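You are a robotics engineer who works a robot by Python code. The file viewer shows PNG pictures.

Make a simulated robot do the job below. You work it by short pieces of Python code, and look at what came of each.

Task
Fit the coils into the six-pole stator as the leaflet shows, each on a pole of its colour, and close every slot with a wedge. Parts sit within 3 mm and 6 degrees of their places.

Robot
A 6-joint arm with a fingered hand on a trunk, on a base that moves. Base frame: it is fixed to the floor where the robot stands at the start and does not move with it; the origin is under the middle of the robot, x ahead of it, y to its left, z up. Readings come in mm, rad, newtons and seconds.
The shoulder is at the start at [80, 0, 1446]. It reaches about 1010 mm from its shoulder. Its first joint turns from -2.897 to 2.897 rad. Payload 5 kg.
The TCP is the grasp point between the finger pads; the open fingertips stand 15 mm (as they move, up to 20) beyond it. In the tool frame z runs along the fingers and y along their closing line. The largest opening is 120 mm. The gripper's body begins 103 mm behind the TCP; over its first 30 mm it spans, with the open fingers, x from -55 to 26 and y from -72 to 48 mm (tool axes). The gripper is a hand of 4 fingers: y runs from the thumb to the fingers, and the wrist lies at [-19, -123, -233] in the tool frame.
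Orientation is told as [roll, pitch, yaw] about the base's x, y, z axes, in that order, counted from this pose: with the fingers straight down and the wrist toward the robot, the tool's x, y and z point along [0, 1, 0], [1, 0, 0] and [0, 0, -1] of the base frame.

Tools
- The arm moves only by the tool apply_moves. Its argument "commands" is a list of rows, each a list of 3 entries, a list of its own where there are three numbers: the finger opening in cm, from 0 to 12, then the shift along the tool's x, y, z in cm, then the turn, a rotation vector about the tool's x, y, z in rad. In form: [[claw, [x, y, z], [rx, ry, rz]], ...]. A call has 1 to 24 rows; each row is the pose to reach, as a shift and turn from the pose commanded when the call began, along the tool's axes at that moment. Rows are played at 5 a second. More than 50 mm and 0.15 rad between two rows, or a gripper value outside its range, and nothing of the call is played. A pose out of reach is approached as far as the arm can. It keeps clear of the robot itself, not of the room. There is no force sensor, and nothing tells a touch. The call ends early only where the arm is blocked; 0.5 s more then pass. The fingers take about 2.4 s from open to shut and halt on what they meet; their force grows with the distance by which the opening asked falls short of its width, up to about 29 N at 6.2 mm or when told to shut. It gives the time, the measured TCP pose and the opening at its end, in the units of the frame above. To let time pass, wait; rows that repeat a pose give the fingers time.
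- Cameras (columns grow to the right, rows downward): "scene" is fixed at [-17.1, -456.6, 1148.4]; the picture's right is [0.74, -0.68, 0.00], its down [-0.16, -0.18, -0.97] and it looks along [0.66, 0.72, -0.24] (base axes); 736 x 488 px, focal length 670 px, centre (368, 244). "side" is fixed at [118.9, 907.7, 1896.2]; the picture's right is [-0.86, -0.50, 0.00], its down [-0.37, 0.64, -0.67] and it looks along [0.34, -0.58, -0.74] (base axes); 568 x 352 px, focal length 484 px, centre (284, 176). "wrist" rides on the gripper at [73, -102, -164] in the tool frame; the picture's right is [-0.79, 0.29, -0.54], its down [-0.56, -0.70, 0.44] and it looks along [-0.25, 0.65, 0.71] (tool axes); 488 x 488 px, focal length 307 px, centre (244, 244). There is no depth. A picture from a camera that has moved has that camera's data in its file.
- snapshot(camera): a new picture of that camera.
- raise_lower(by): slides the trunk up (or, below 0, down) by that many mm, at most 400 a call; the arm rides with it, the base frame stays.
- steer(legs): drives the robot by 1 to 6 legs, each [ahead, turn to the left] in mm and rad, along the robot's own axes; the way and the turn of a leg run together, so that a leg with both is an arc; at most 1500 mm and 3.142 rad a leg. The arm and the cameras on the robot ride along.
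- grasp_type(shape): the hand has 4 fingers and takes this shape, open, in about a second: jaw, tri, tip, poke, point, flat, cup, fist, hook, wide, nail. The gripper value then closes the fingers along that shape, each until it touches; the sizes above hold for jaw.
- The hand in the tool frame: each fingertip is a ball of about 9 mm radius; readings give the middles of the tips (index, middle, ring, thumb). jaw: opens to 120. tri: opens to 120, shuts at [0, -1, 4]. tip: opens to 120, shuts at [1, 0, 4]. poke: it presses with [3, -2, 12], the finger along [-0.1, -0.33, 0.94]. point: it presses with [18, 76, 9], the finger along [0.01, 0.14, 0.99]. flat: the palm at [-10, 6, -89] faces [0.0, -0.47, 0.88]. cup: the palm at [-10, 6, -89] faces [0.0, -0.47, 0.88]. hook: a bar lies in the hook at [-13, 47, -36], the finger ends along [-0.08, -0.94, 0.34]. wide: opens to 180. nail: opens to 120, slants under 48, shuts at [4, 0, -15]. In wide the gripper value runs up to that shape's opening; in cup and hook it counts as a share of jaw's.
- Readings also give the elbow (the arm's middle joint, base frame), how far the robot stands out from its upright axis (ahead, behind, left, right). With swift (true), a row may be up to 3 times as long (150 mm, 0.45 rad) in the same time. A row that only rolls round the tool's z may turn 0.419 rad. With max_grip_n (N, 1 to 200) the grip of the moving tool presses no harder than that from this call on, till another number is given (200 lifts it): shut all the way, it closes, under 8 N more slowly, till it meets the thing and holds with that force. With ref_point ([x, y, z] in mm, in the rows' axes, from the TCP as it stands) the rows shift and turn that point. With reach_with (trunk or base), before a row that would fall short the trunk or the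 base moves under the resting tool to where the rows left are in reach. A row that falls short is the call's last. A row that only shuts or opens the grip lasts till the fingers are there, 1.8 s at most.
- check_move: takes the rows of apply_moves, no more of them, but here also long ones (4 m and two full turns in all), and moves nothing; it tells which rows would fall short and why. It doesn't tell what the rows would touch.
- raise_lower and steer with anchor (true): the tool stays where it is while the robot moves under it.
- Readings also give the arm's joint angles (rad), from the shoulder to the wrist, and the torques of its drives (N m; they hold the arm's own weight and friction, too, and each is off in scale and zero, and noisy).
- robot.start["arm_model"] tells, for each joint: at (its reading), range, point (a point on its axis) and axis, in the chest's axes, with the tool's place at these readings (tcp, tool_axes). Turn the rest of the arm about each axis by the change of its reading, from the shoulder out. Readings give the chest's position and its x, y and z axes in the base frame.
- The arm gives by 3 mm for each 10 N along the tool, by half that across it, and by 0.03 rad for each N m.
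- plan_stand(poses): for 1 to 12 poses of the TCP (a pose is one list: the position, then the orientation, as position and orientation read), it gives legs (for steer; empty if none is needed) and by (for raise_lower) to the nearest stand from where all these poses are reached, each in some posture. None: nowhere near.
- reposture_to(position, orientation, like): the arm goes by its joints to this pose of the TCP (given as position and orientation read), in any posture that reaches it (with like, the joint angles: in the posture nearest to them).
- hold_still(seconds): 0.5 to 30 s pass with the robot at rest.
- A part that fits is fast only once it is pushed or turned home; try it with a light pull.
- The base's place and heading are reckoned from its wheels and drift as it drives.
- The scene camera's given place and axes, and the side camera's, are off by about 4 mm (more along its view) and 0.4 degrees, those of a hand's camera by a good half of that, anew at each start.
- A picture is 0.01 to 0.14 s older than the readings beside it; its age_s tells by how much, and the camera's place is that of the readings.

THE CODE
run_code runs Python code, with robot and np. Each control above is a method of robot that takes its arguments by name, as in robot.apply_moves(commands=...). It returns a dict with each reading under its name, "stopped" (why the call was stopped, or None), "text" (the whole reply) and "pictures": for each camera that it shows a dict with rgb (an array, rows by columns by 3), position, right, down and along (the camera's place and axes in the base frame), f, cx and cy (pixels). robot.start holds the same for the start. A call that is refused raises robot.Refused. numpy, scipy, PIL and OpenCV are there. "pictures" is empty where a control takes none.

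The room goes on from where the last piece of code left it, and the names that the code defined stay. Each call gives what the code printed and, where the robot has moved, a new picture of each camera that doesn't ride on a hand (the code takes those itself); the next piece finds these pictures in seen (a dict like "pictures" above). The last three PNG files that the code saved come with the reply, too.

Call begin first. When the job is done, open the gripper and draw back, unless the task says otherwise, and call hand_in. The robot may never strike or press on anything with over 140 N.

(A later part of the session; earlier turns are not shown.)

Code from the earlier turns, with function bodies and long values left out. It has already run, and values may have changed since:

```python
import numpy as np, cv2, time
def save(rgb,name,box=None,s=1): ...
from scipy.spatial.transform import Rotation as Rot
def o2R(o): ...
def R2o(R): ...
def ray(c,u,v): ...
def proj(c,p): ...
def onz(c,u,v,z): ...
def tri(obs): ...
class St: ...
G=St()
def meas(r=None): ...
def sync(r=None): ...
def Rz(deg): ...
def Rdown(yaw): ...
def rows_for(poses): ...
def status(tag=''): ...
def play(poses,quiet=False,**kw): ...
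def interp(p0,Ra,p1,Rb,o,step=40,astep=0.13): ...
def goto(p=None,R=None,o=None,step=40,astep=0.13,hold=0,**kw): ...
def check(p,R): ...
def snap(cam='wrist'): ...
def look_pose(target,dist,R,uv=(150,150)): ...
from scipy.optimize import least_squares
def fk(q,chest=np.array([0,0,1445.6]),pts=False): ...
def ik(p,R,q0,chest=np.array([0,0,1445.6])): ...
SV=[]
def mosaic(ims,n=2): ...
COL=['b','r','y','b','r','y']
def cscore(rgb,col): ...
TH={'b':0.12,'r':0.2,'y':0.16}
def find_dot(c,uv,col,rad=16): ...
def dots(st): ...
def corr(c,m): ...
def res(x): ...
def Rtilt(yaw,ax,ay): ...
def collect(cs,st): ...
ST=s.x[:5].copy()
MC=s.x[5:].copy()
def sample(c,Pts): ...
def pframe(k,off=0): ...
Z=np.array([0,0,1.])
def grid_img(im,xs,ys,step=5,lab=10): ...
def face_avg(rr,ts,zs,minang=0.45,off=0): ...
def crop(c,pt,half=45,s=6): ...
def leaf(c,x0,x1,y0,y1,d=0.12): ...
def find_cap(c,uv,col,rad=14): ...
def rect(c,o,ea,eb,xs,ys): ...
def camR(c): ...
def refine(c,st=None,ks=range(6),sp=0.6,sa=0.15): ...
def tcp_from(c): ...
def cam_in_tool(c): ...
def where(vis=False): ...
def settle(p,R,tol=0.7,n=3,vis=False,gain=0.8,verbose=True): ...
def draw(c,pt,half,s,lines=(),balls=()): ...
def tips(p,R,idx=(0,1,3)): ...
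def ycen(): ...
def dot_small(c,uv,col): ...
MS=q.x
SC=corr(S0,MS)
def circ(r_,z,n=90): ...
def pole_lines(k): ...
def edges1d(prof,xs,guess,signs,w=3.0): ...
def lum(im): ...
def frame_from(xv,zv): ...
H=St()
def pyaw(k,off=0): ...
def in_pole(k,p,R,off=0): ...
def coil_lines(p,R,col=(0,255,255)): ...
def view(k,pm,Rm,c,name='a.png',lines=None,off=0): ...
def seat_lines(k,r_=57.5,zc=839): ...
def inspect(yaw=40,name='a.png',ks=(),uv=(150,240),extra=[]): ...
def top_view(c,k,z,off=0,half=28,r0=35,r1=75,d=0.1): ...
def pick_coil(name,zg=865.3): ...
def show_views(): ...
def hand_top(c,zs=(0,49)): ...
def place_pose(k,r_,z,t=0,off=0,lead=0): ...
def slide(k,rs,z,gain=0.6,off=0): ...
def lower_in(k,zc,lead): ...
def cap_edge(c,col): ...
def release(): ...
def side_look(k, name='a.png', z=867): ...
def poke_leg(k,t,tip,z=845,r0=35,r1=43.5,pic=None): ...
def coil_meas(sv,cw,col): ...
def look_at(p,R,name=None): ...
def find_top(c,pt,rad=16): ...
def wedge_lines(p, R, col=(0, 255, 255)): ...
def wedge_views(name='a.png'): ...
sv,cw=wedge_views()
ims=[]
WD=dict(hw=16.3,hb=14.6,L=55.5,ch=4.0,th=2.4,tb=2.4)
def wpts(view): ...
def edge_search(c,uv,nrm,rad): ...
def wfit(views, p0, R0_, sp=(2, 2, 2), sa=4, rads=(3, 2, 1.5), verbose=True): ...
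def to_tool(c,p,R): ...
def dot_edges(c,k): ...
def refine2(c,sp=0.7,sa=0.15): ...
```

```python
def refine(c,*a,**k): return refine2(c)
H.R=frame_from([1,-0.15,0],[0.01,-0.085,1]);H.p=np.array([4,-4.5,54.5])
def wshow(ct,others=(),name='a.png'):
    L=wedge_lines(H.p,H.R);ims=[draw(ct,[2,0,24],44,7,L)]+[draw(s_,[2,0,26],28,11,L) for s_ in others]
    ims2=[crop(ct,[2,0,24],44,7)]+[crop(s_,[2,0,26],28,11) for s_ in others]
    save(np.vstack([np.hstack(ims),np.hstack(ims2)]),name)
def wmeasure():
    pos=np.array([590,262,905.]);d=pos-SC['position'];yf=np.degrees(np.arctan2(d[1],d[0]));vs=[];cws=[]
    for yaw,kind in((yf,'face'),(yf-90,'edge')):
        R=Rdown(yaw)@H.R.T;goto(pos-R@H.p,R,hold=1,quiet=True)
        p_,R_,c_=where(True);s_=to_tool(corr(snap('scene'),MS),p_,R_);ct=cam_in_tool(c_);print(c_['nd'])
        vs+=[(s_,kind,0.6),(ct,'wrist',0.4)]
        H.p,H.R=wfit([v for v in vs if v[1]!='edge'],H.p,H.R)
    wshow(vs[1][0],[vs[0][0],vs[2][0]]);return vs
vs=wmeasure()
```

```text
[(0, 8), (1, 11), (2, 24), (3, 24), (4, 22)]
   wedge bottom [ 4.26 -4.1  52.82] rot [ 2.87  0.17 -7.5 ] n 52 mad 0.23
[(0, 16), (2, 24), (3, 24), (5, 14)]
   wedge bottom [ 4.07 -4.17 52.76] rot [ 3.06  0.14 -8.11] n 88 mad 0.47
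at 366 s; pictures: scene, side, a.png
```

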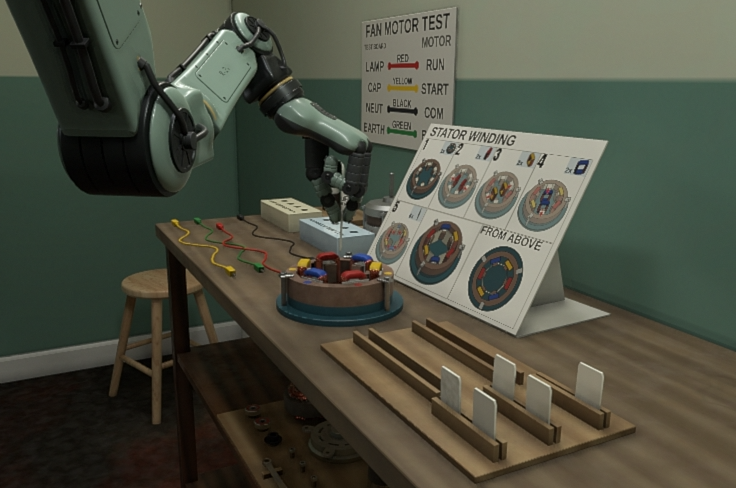

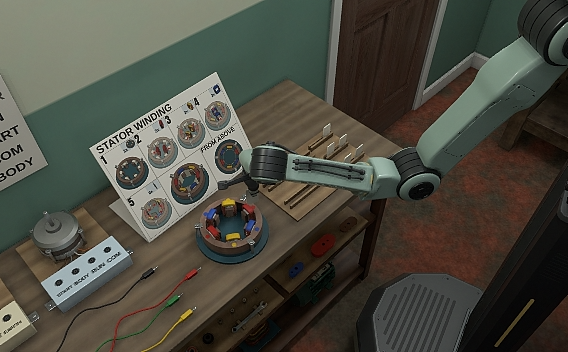

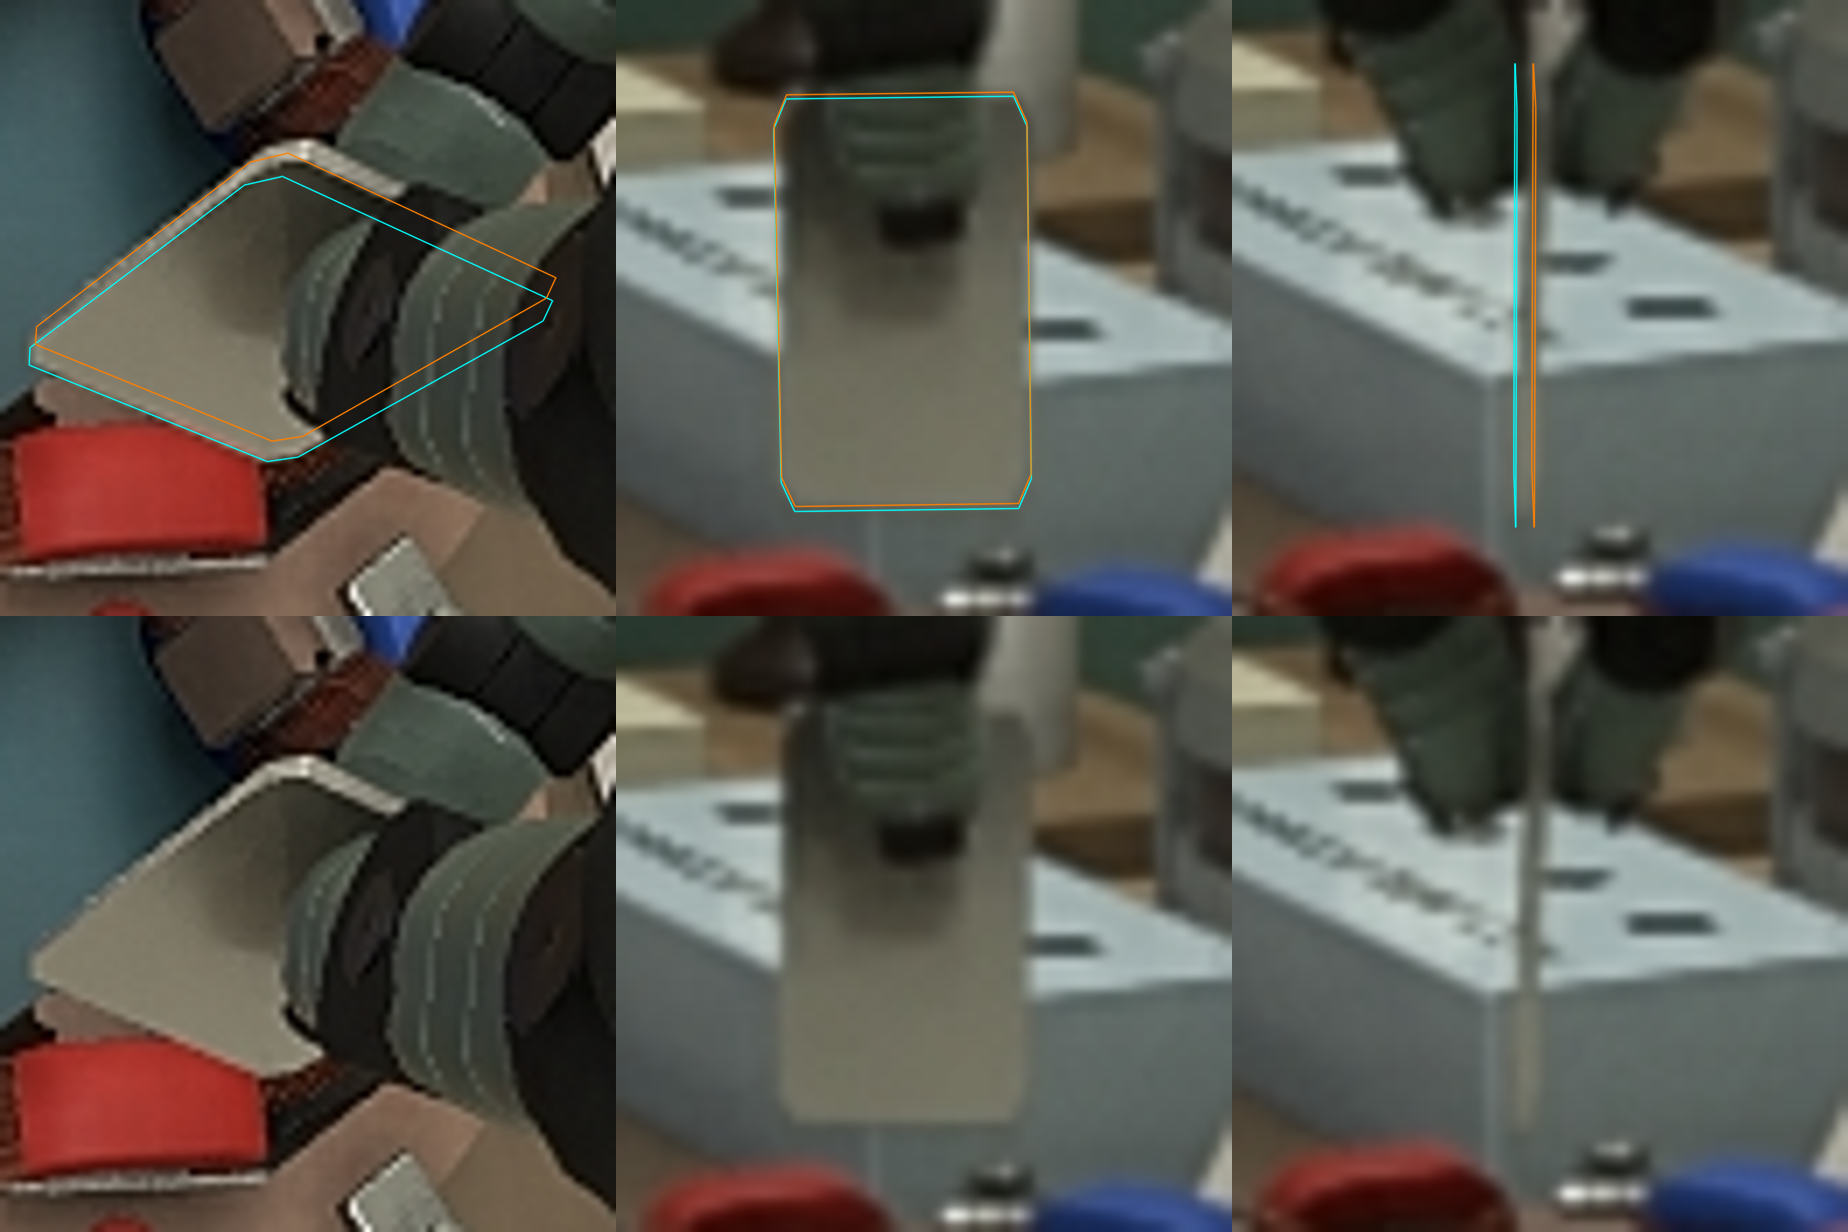

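```python
WD.update(L=54.5,hw=16.2)
def wpts(view):
    hw,hb,L,ch,th,tb=[WD[k] for k in('hw','hb','L','ch','th','tb')];E=[]
    def seg(a,b,n,w=1,lo=0.1,hi=0.9):
        a=np.array(a,float);b=np.array(b,float)
        for s_ in np.linspace(lo,hi,n): E.append((a+(b-a)*s_,(b-a)/np.linalg.norm(b-a),w))
    if view=='wrist':
        seg([hw,th/2,-L+ch],[hw,th/2,-ch],14,lo=0.05,hi=0.92)
        seg([-hb,-tb/2,0],[hb,-tb/2,0],14,lo=0.06,hi=0.94)
        seg([-hw,-th/2,-ch],[-hw,-th/2,-ch-4],2)
    if view=='face':
        for sx in(-1,1): seg([sx*hw,0,-26],[sx*hw,0,-ch-1],6)
        seg([-hb,0,0],[hb,0,0],8,lo=.15,hi=.85)
    if view=='edge': seg([0,0,-30],[0,0,-5],10,lo=0,hi=1)
    return E
def ridge_search(c,uv,nrm,rad=5):
    s_=np.arange(-rad-2,rad+2.01,0.25);tn=np.array([-nrm[1],nrm[0]]);acc=0
    for dt in(-1,0,1):
        q=uv+s_[:,None]*nrm+dt*tn-0.5
        acc=acc+cv2.remap(c['f32'],q[None,:,0].astype(np.float32),q[None,:,1].astype(np.float32),cv2.INTER_LINEAR)[0]
    g=(acc[:,0]-acc[:,2])/acc.sum(1);g=g-np.median(g);i=(g*(np.abs(s_)<=rad)).argmax()
    w=np.clip(g-0.3*g[i],0,None)*(np.abs(s_-s_[i])<=2);return (w*s_).sum()/max(w.sum(),1e-9),g[i]*300
def wfit(views,p0,R0_,sp=(2,2,2),sa=4,rads=(3,2,1.2),verbose=True):
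    x=np.zeros(6);pose=lambda x:(p0+x[:3],R0_@Rot.from_rotvec(np.radians(x[3:])).as_matrix())
    for c,_,_ in views:
        if 'f32' not in c: c['f32']=np.ascontiguousarray(c['rgb'],np.float32)
    for rad in rads:
        p,R=pose(x);ob=[]
        for c,kind,sg in views:
            for a,d,w in wpts(kind):
                uv=proj(c,p+R@a);t=proj(c,p+R@(a+d))-uv;t/=np.linalg.norm(t);n=np.array([-t[1],t[0]])
                off,g=ridge_search(c,uv,n) if kind=='edge' else edge_search(c,uv,n,rad)
                if g>4: ob.append((c,a,uv+off*n,n,sg,kind=='edge'))
        def f(x):
            p,R=pose(x);return np.r_[[((proj(c,p+R@a)-uv)@n+e*x[6])/sg for c,a,uv,n,sg,e in ob],x[:3]/np.array(sp),x[3:6]/np.array(sa),x[6]/0.2]
        pose=lambda x:(p0+x[:3],R0_@Rot.from_rotvec(np.radians(x[3:6])).as_matrix())
        s_=least_squares(f,np.r_[x[:6],0],loss='cauchy',f_scale=2.5);x=s_.x
    p,R=pose(x)
    if verbose: print('   wedge bottom',p,'rot',np.degrees(Rot.from_matrix(R).as_rotvec()),'n',len(ob),'mad',np.median(np.abs(f(x)[:-7])).round(2),'off',x[6].round(2))
    return p,R
H.R=H.R@Rot.from_rotvec(np.radians([2.4,0,0])).as_matrix()
vs=[(c,k,0.2 if k=='edge' else s_) for c,k,s_ in vs]
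H.p,H.R=wfit([vs[0],vs[2]],H.p,H.R)
H.p,H.R=wfit(vs,H.p,H.R,rads=(1.5,1.2))
wshow(vs[3][0],[vs[0][0],vs[2][0]])
```

```text
wedge bottom [ 4.39 -4.3  52.54] rot [ 4.55  1.1  -8.23] n 30 mad 0.09 off 0.0
   wedge bottom [ 4.02 -4.29 52.48] rot [ 4.68  0.73 -8.04] n 90 mad 0.41 off -0.0
at 366 s; pictures: a.png
```

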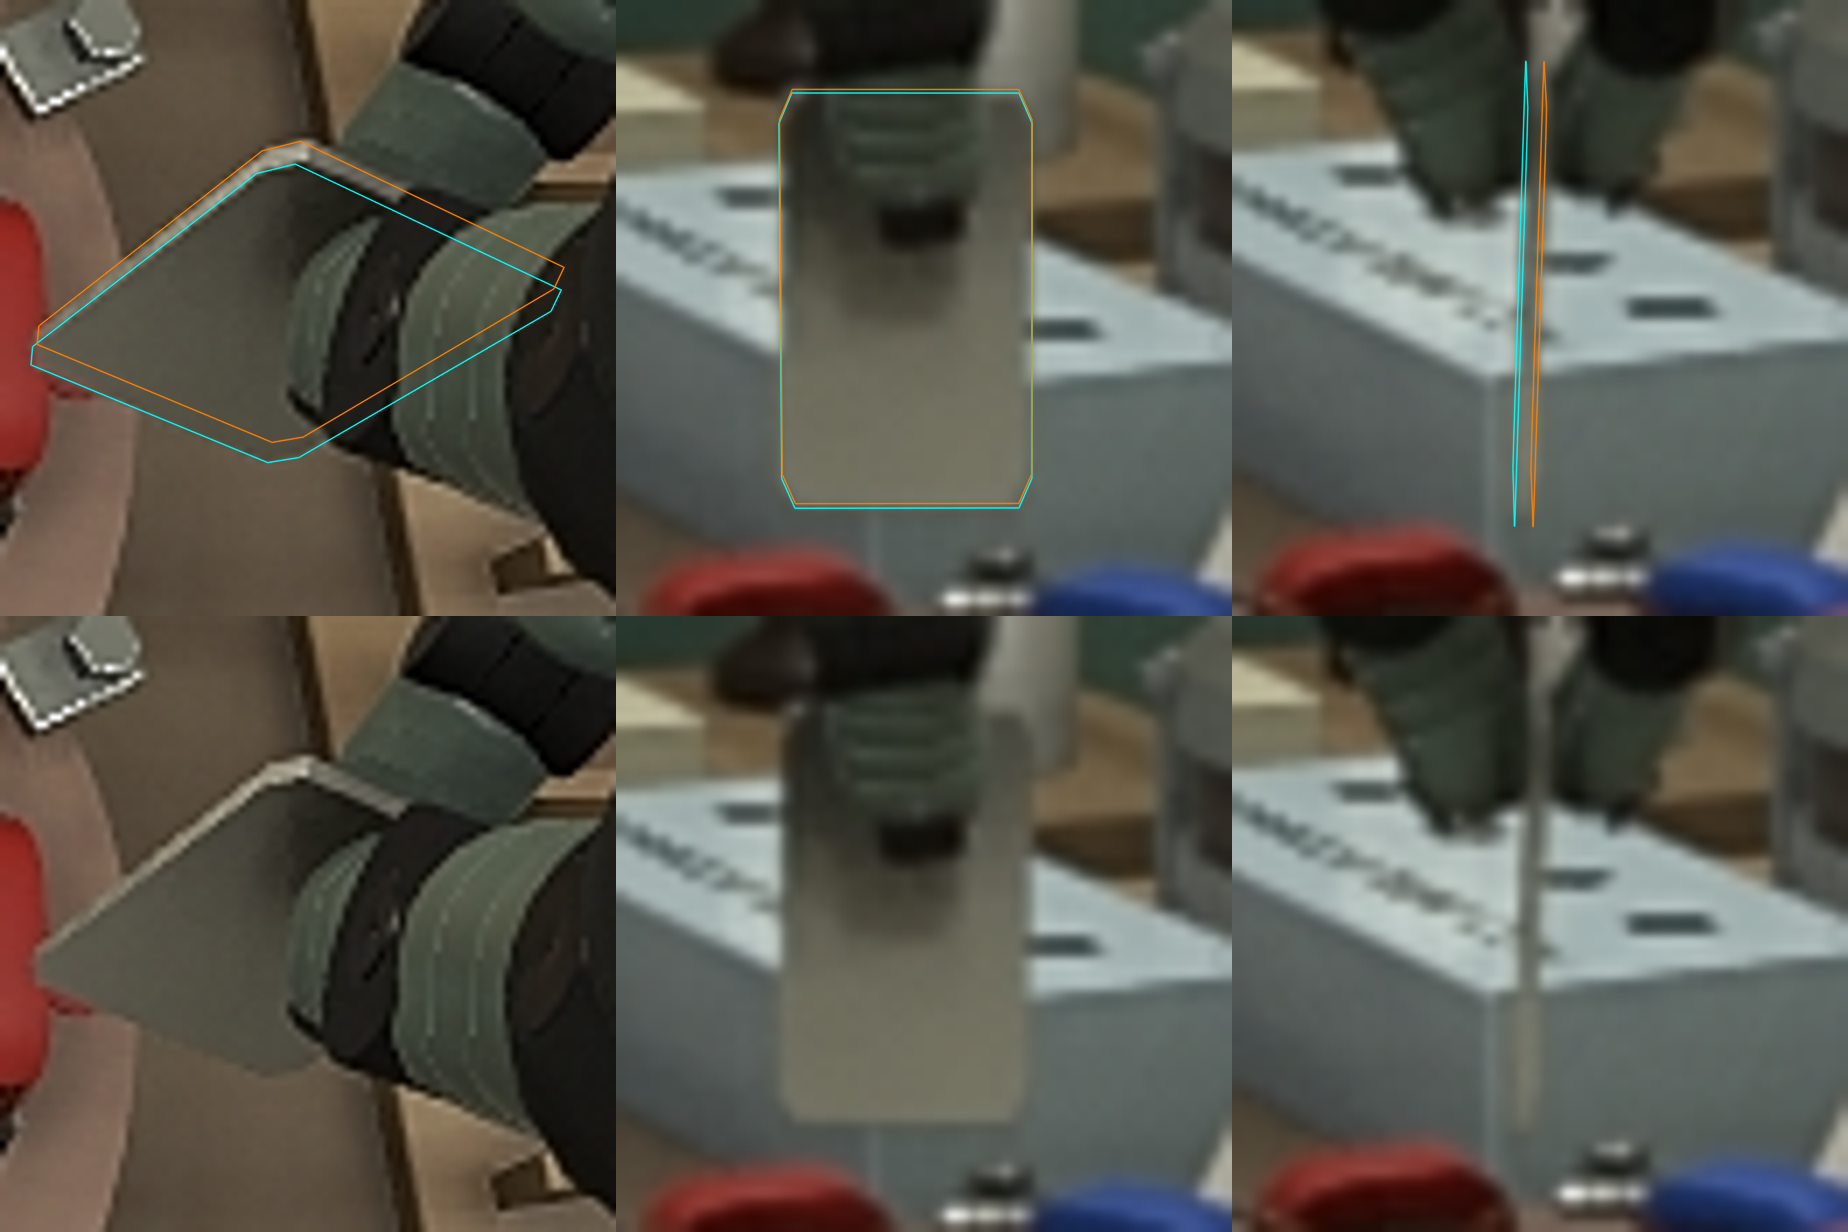

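```python
def groove_lines(j):
    o,er,et=pframe(j,30);L=[]
    for s_ in(-1,1):
        pts=[(48.9,16.3),(46,15.0),(46,16.8),(42.6,16.8),(42.6,13.1),(41.0,12.6),(38.7,13.1)]
        L.append(([o+a*er+s_*b*et+855*Z for a,b in pts],(0,255,0)))
    return L
def wstate(j,fit=True,sp=(1.0,1.0,0.15),sa=(1.5,0.5,3),rads=(2,1.2)):
    pm,Rm,c=where(True)
    if fit: H.p,H.R=wfit([(cam_in_tool(c),'wrist',0.4)],H.p,H.R,sp=sp,sa=sa,rads=rads)
    q,a=in_pole(j,pm,Rm,30);qc,_=in_pole(j,G.p,G.R,30)
    print('slot',j,'r,t,z',q,'tilt',a,'cmd',qc,c['nd'],'tq',np.array(G.last['joint torques'])[[0,1,3,4,5]]);return pm,Rm,c,q,a
def wview(j,pm,Rm,c,name='a.png'):
    L=wedge_lines(pm+Rm@H.p,Rm@H.R)+groove_lines(j);sc=corr(snap('scene'),MS);ctr=pm+Rm@(H.p*0.7)
    save(np.vstack([np.hstack([draw(c,ctr,44,8,L),draw(sc,ctr,32,11,L)]),np.hstack([crop(c,ctr,44,8),crop(sc,ctr,32,11)])]),name)
def wadjust(j,q,a,r_,z,t=0,gain=0.8,ga=0.7,step=3):
    o,er,et=pframe(j,30);M=np.stack([er,et,Z],1)
    pb=G.p+G.R@H.p+gain*M@(np.array([r_,t,z])-q);R=Rot.from_rotvec(-ga*M@np.radians(a)).as_matrix()@G.R
    goto(pb-R@H.p,R,step=step,hold=1,quiet=True)
J=0
p,R=place_pose(J,44.5,890,off=30);goto(p,R,quiet=True)
p,R=place_pose(J,44.5,860,off=30);goto(p,R,step=10,hold=1,quiet=True)
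pm,Rm,c,q,a=wstate(J)
wadjust(J,q,a,44.5,858)
pm,Rm,c,q,a=wstate(J)
wview(J,pm,Rm,c)
```

```text
wedge bottom [ 4.54 -4.51 52.49] rot [ 3.84  0.86 -7.99] n 30 mad 0.08 off 0.0
slot 0 r,t,z [ 44.81   0.81 861.39] tilt [ 0.42 -0.64 -0.02] cmd [ 44.35   0.54 859.98] [(1, 17), (2, 24), (5, 12)] tq [-3.29 20.53 11.03  0.03  1.63]
   wedge bottom [ 4.51 -4.5  52.48] rot [ 3.95  0.81 -7.97] n 30 mad 0.1 off 0.0
slot 0 r,t,z [ 44.81   0.46 858.43] tilt [-0.22 -0.26 -0.05] cmd [ 44.11  -0.13 857.27] [(1, 17), (2, 24), (5, 12)] tq [-2.73 20.33 11.05 -0.01  1.62]
at 371 s; pictures: scene, side, a.png
```

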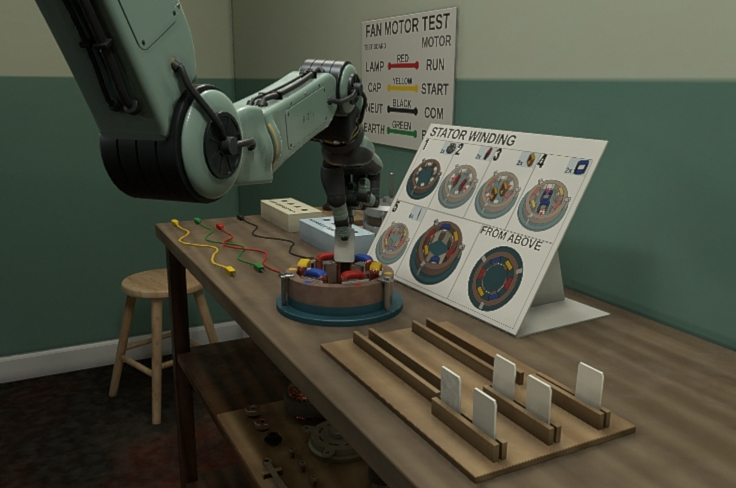

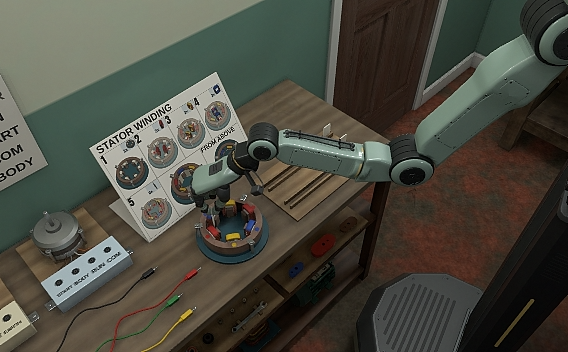

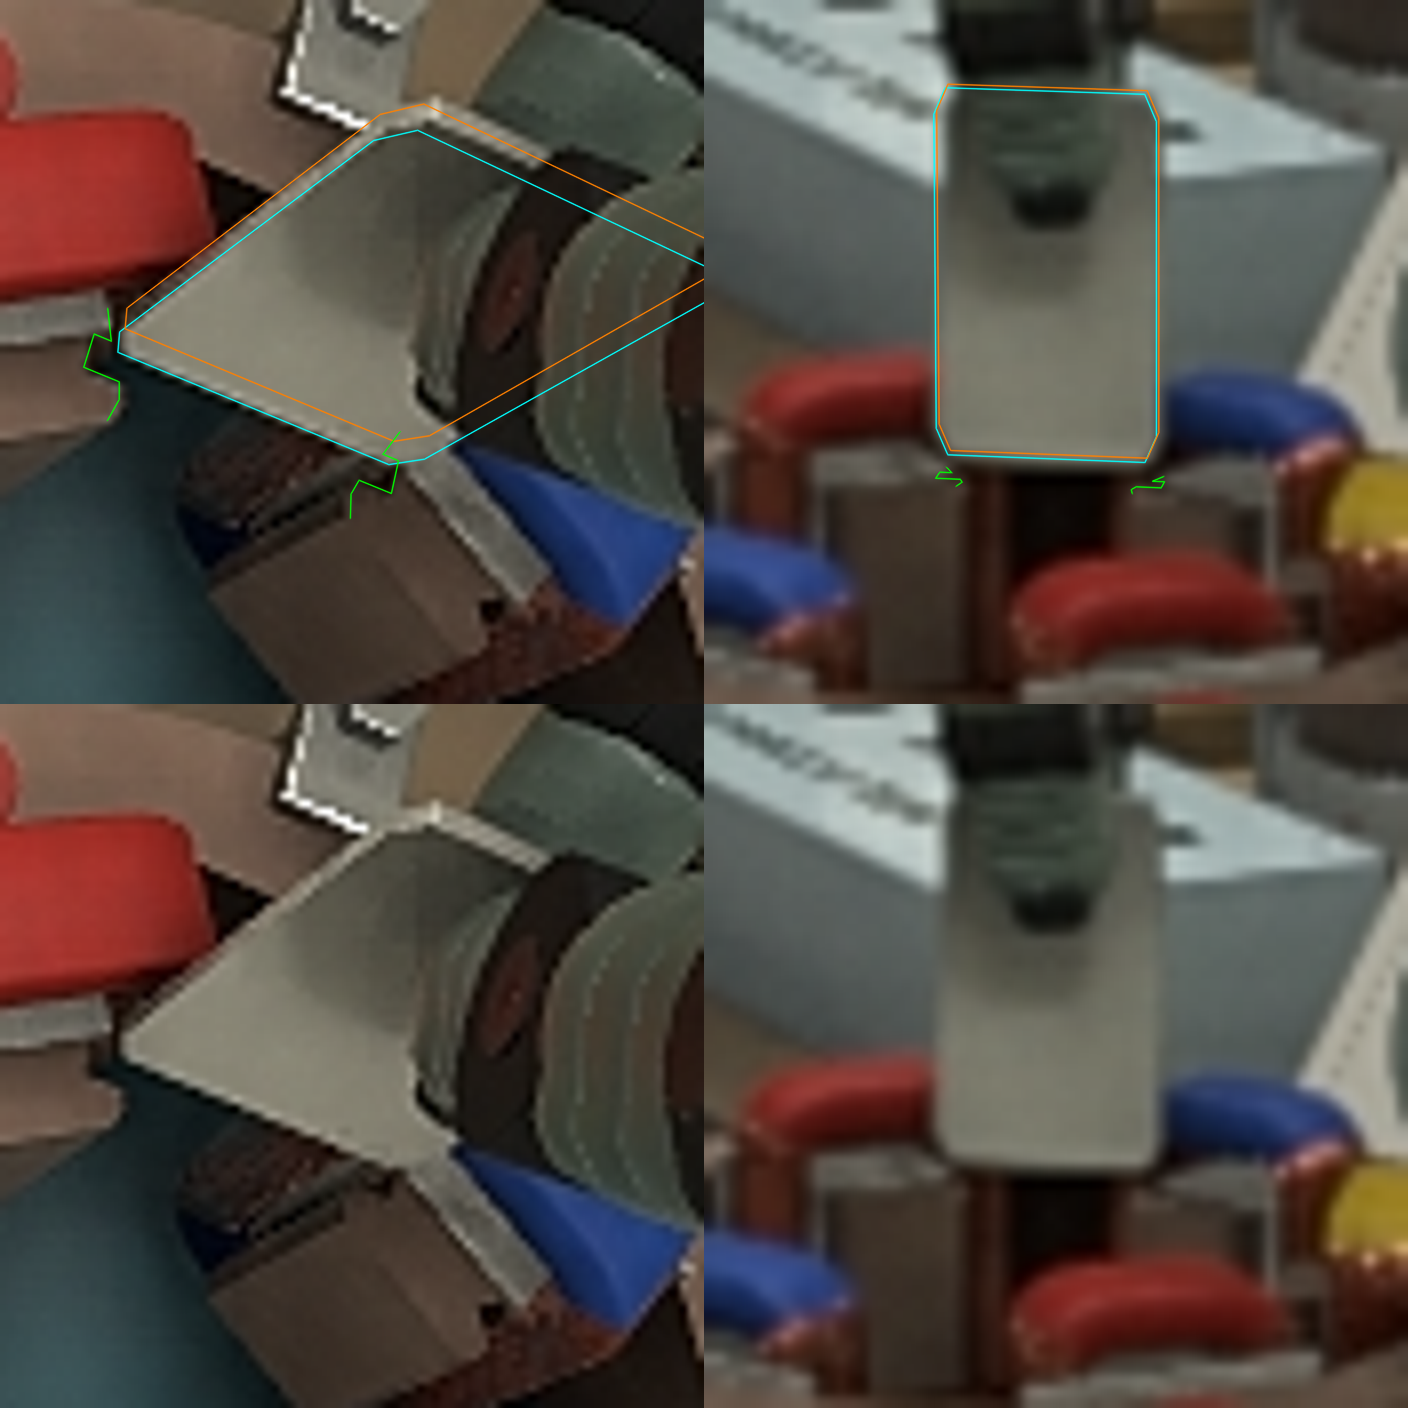

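```python
def wmove(j,dr,dt,dz,step=1.5):
    o,er,et=pframe(j,30);return goto(G.p+dr*er+dt*et+dz*Z,step=step,hold=1,quiet=True)
def topedge(c):
    ct=cam_in_tool(c);xs=np.arange(8,13,0.25);ys=np.arange(-6,6,0.05)
    A=rect(ct,H.p+H.R@[0,0,-WD['L']],H.R[:,0],H.R[:,1],xs,ys).mean(1).mean(-1)
    g=A-np.minimum(A[:20].mean(),A[-20:].mean());w=np.clip(g-0.6*g.max(),0,None)*(np.abs(ys)<4.5);return round(float((w*ys).sum()/w.sum()),2)
print(topedge(c))
wmove(J,-0.1,-0.3,-3.5);pm,Rm,c,q,a=wstate(J,fit=False);print(topedge(c))
wmove(J,-0.5,0,-2.5);pm,Rm,c,q,a=wstate(J,fit=False);print(topedge(c))
wview(J,pm,Rm,c,'b.png')
wmove(J,0,0,-3);pm,Rm,c,q,a=wstate(J,fit=False);print(topedge(c))
wview(J,pm,Rm,c)
```

```text
1.89
slot 0 r,t,z [ 44.15   0.17 855.63] tilt [-0.23 -0.22 -0.06] cmd [ 44.01  -0.43 853.77] [(1, 17), (2, 24), (5, 12)] tq [-2.77 19.64 10.96  0.11  1.59]
1.91
slot 0 r,t,z [ 44.24   0.28 851.88] tilt [-0.18 -0.15 -0.03] cmd [ 43.51  -0.43 851.27] [(1, 17), (2, 24), (5, 12)] tq [-2.9  19.68 11.16  0.06  1.6 ]
1.92
slot 0 r,t,z [ 43.92  -0.57 848.9 ] tilt [-0.21 -0.19 -0.04] cmd [ 43.51  -0.43 848.27] [(1, 17), (2, 24), (5, 12)] tq [-3.31 19.56 11.27 -0.01  1.46]
2.01
at 373 s; pictures: scene, side, b.png, a.png
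```

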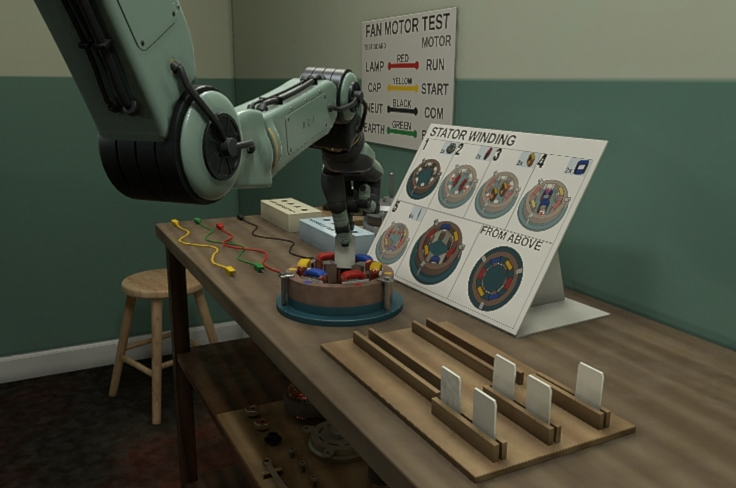

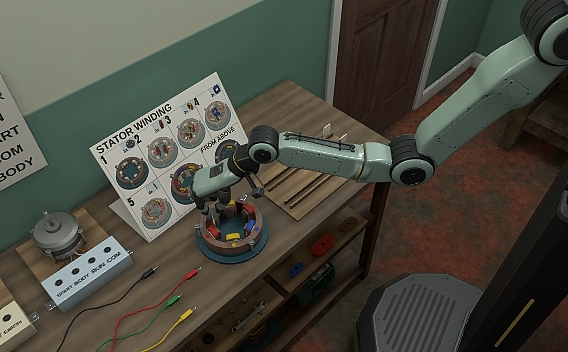

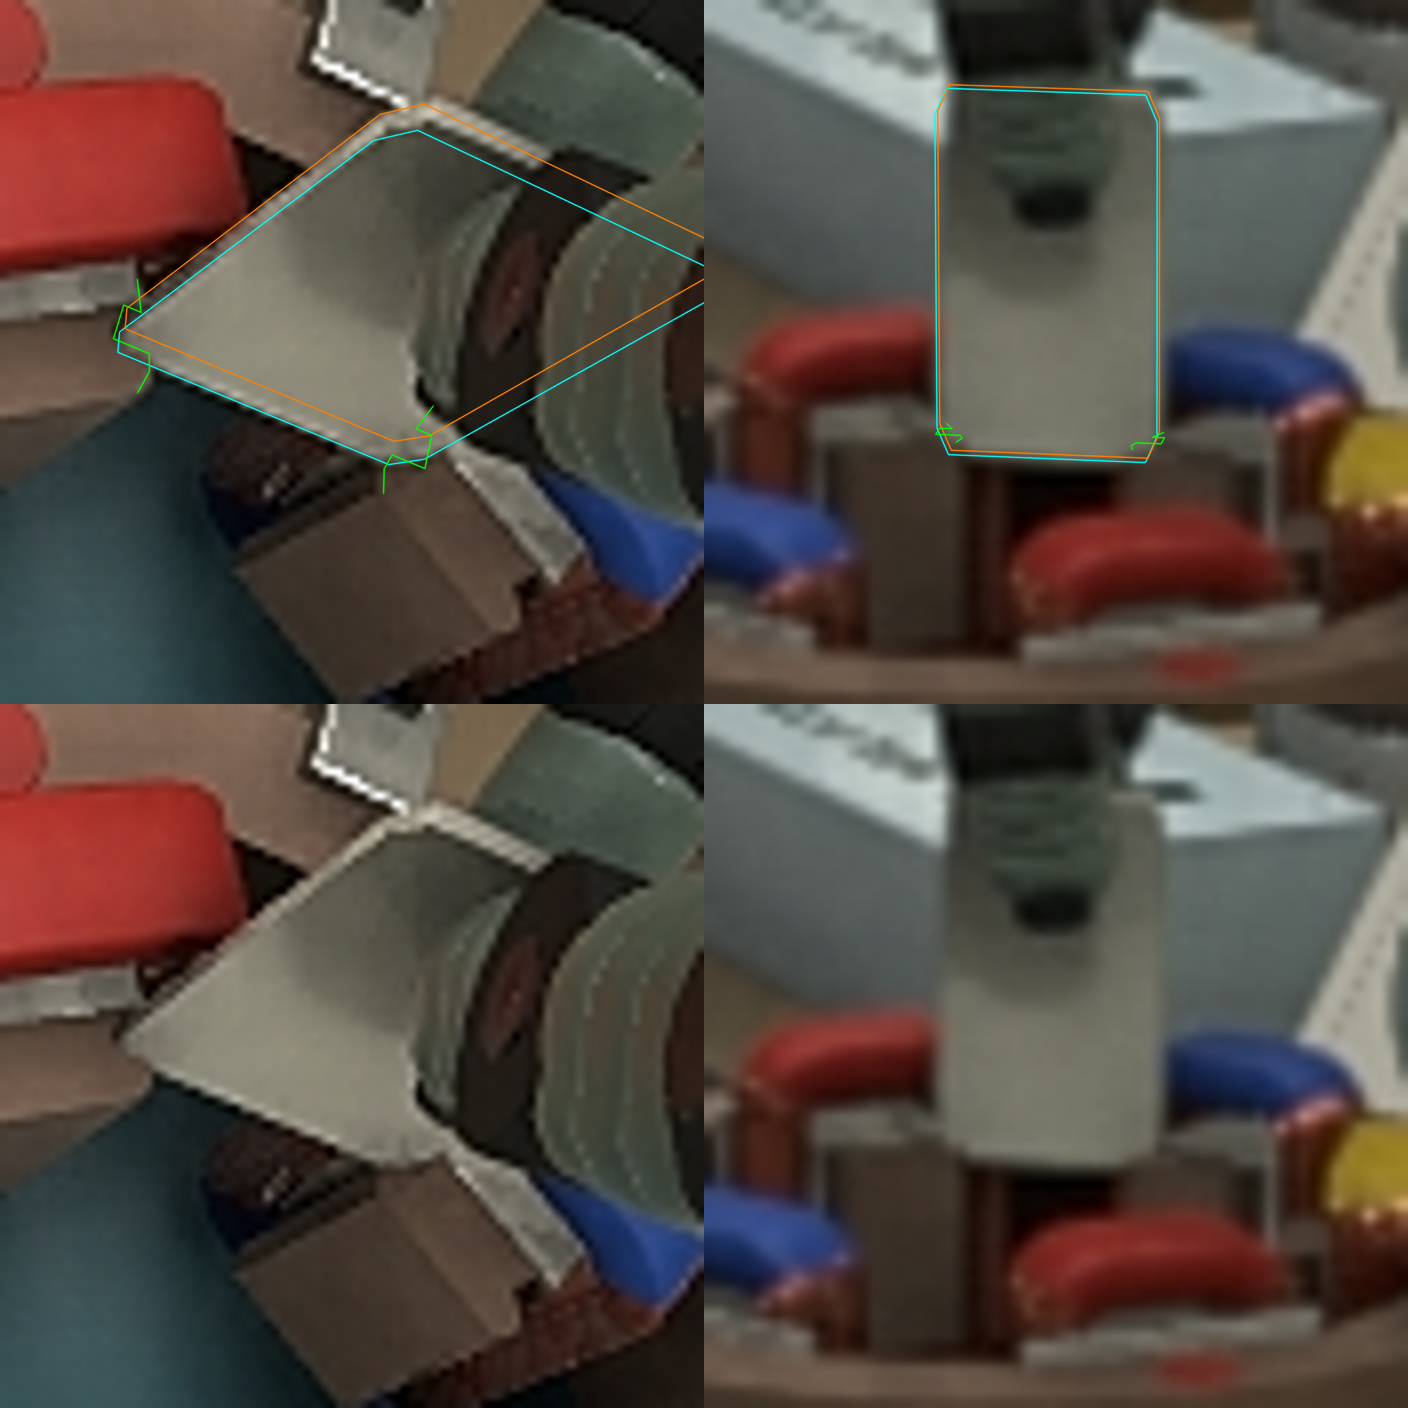

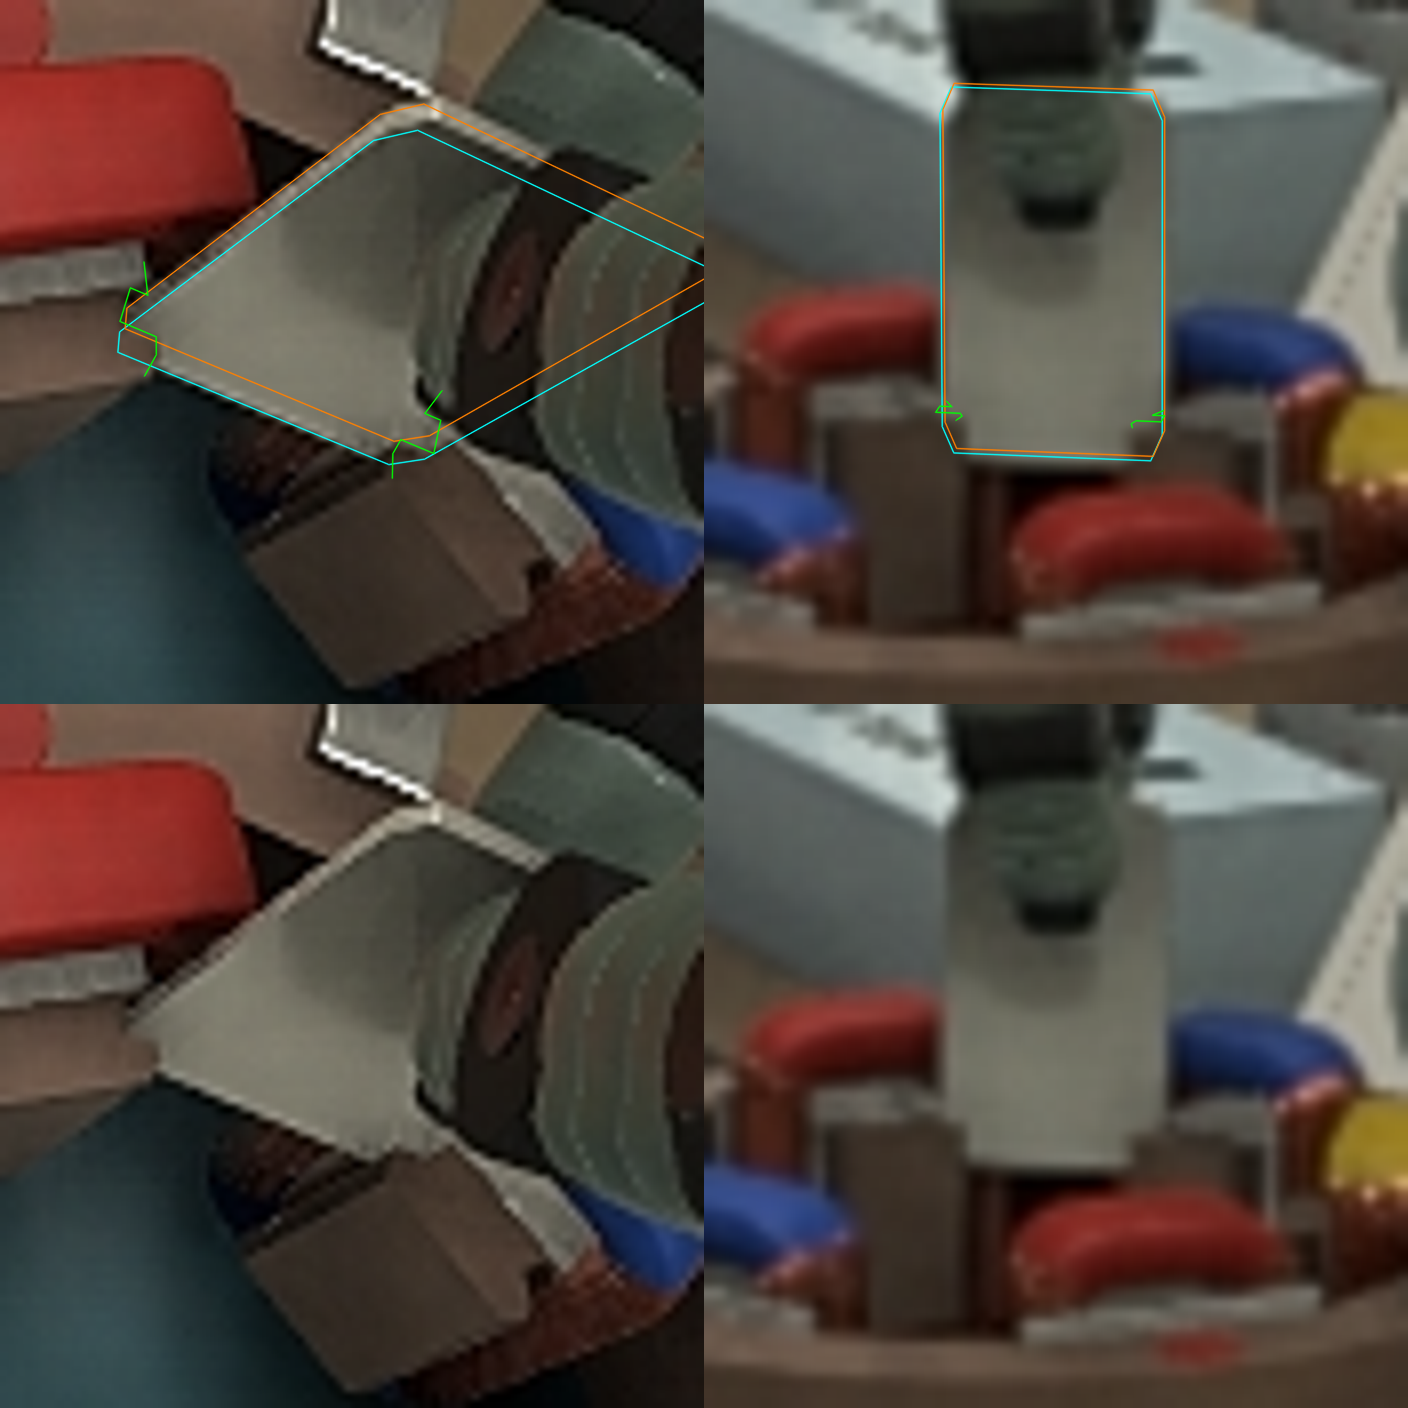

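```python
def wdown(j,zs,q,r_=44.2,t=0):
    for z in zs:
        wmove(j,0.4*(r_-q[0]),0.4*(t-q[1]),z-q[2],step=3);pm,Rm,c,q,a=wstate(j,fit=False);print('   top edge',topedge(c),G.last['fingertips'][0],G.last['fingertips'][3])
    return pm,Rm,c,q,a
pm,Rm,c,q,a=wdown(J,[840,830,819],q)
wview(J,pm,Rm,c,'b.png')
play([(G.p,G.R,o_) for o_ in (5,5,8,8,8,8)]);print(G.last['fingertips'])
pm,Rm,c,q,a=wstate(J,fit=False)
wview(J,pm,Rm,c)
```

```text
slot 0 r,t,z [ 44.23  -0.11 839.56] tilt [-0.24 -0.26 -0.07] cmd [ 43.63  -0.21 839.37] [(1, 17), (2, 24), (5, 12)] tq [-2.73 19.69 11.48  0.07  1.61]
   top edge 2.02 [3.6, 8.7, 3.8] [1.5, -8.2, 2.8]
slot 0 r,t,z [ 43.95  -0.02 830.4 ] tilt [-0.24 -0.21 -0.07] cmd [ 43.61  -0.16 829.81] [(1, 16), (2, 24), (5, 10)] tq [-2.99 20.4  11.38  0.03  1.57]
   top edge 2.01 [3.6, 8.7, 3.8] [1.5, -8.2, 2.8]
slot 0 r,t,z [ 44.07   0.4  818.99] tilt [-0.23 -0.18 -0.08] cmd [ 43.71  -0.15 818.41] [(1, 15), (2, 24), (5, 11)] tq [-2.51 19.85 11.34  0.    1.73]
   top edge 1.73 [3.5, 6.8, 4.0] [1.5, -8.8, 3.1]
 t 378.3 pos [666.8 338.5 871.9] ori [-0.8  -4.35 32.37] open 8.7 dp [0.56 1.34 0.76] dR [-0.02 -0.06  0.09] stopped None
[[2.1, 12.2, 4.8], [-11.9, -4.7, -57.6], [-32.9, -8.4, -66.8], [0.2, -14.2, 2.7]]
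slot 0 r,t,z [ 44.32   0.24 819.12] tilt [-0.23 -0.25 -0.09] cmd [ 43.71  -0.15 818.41] [(1, 15), (2, 24), (5, 11)] tq [-2.62 20.01 10.99  0.05  1.55]
at 378 s; pictures: scene, side, b.png, a.png
```

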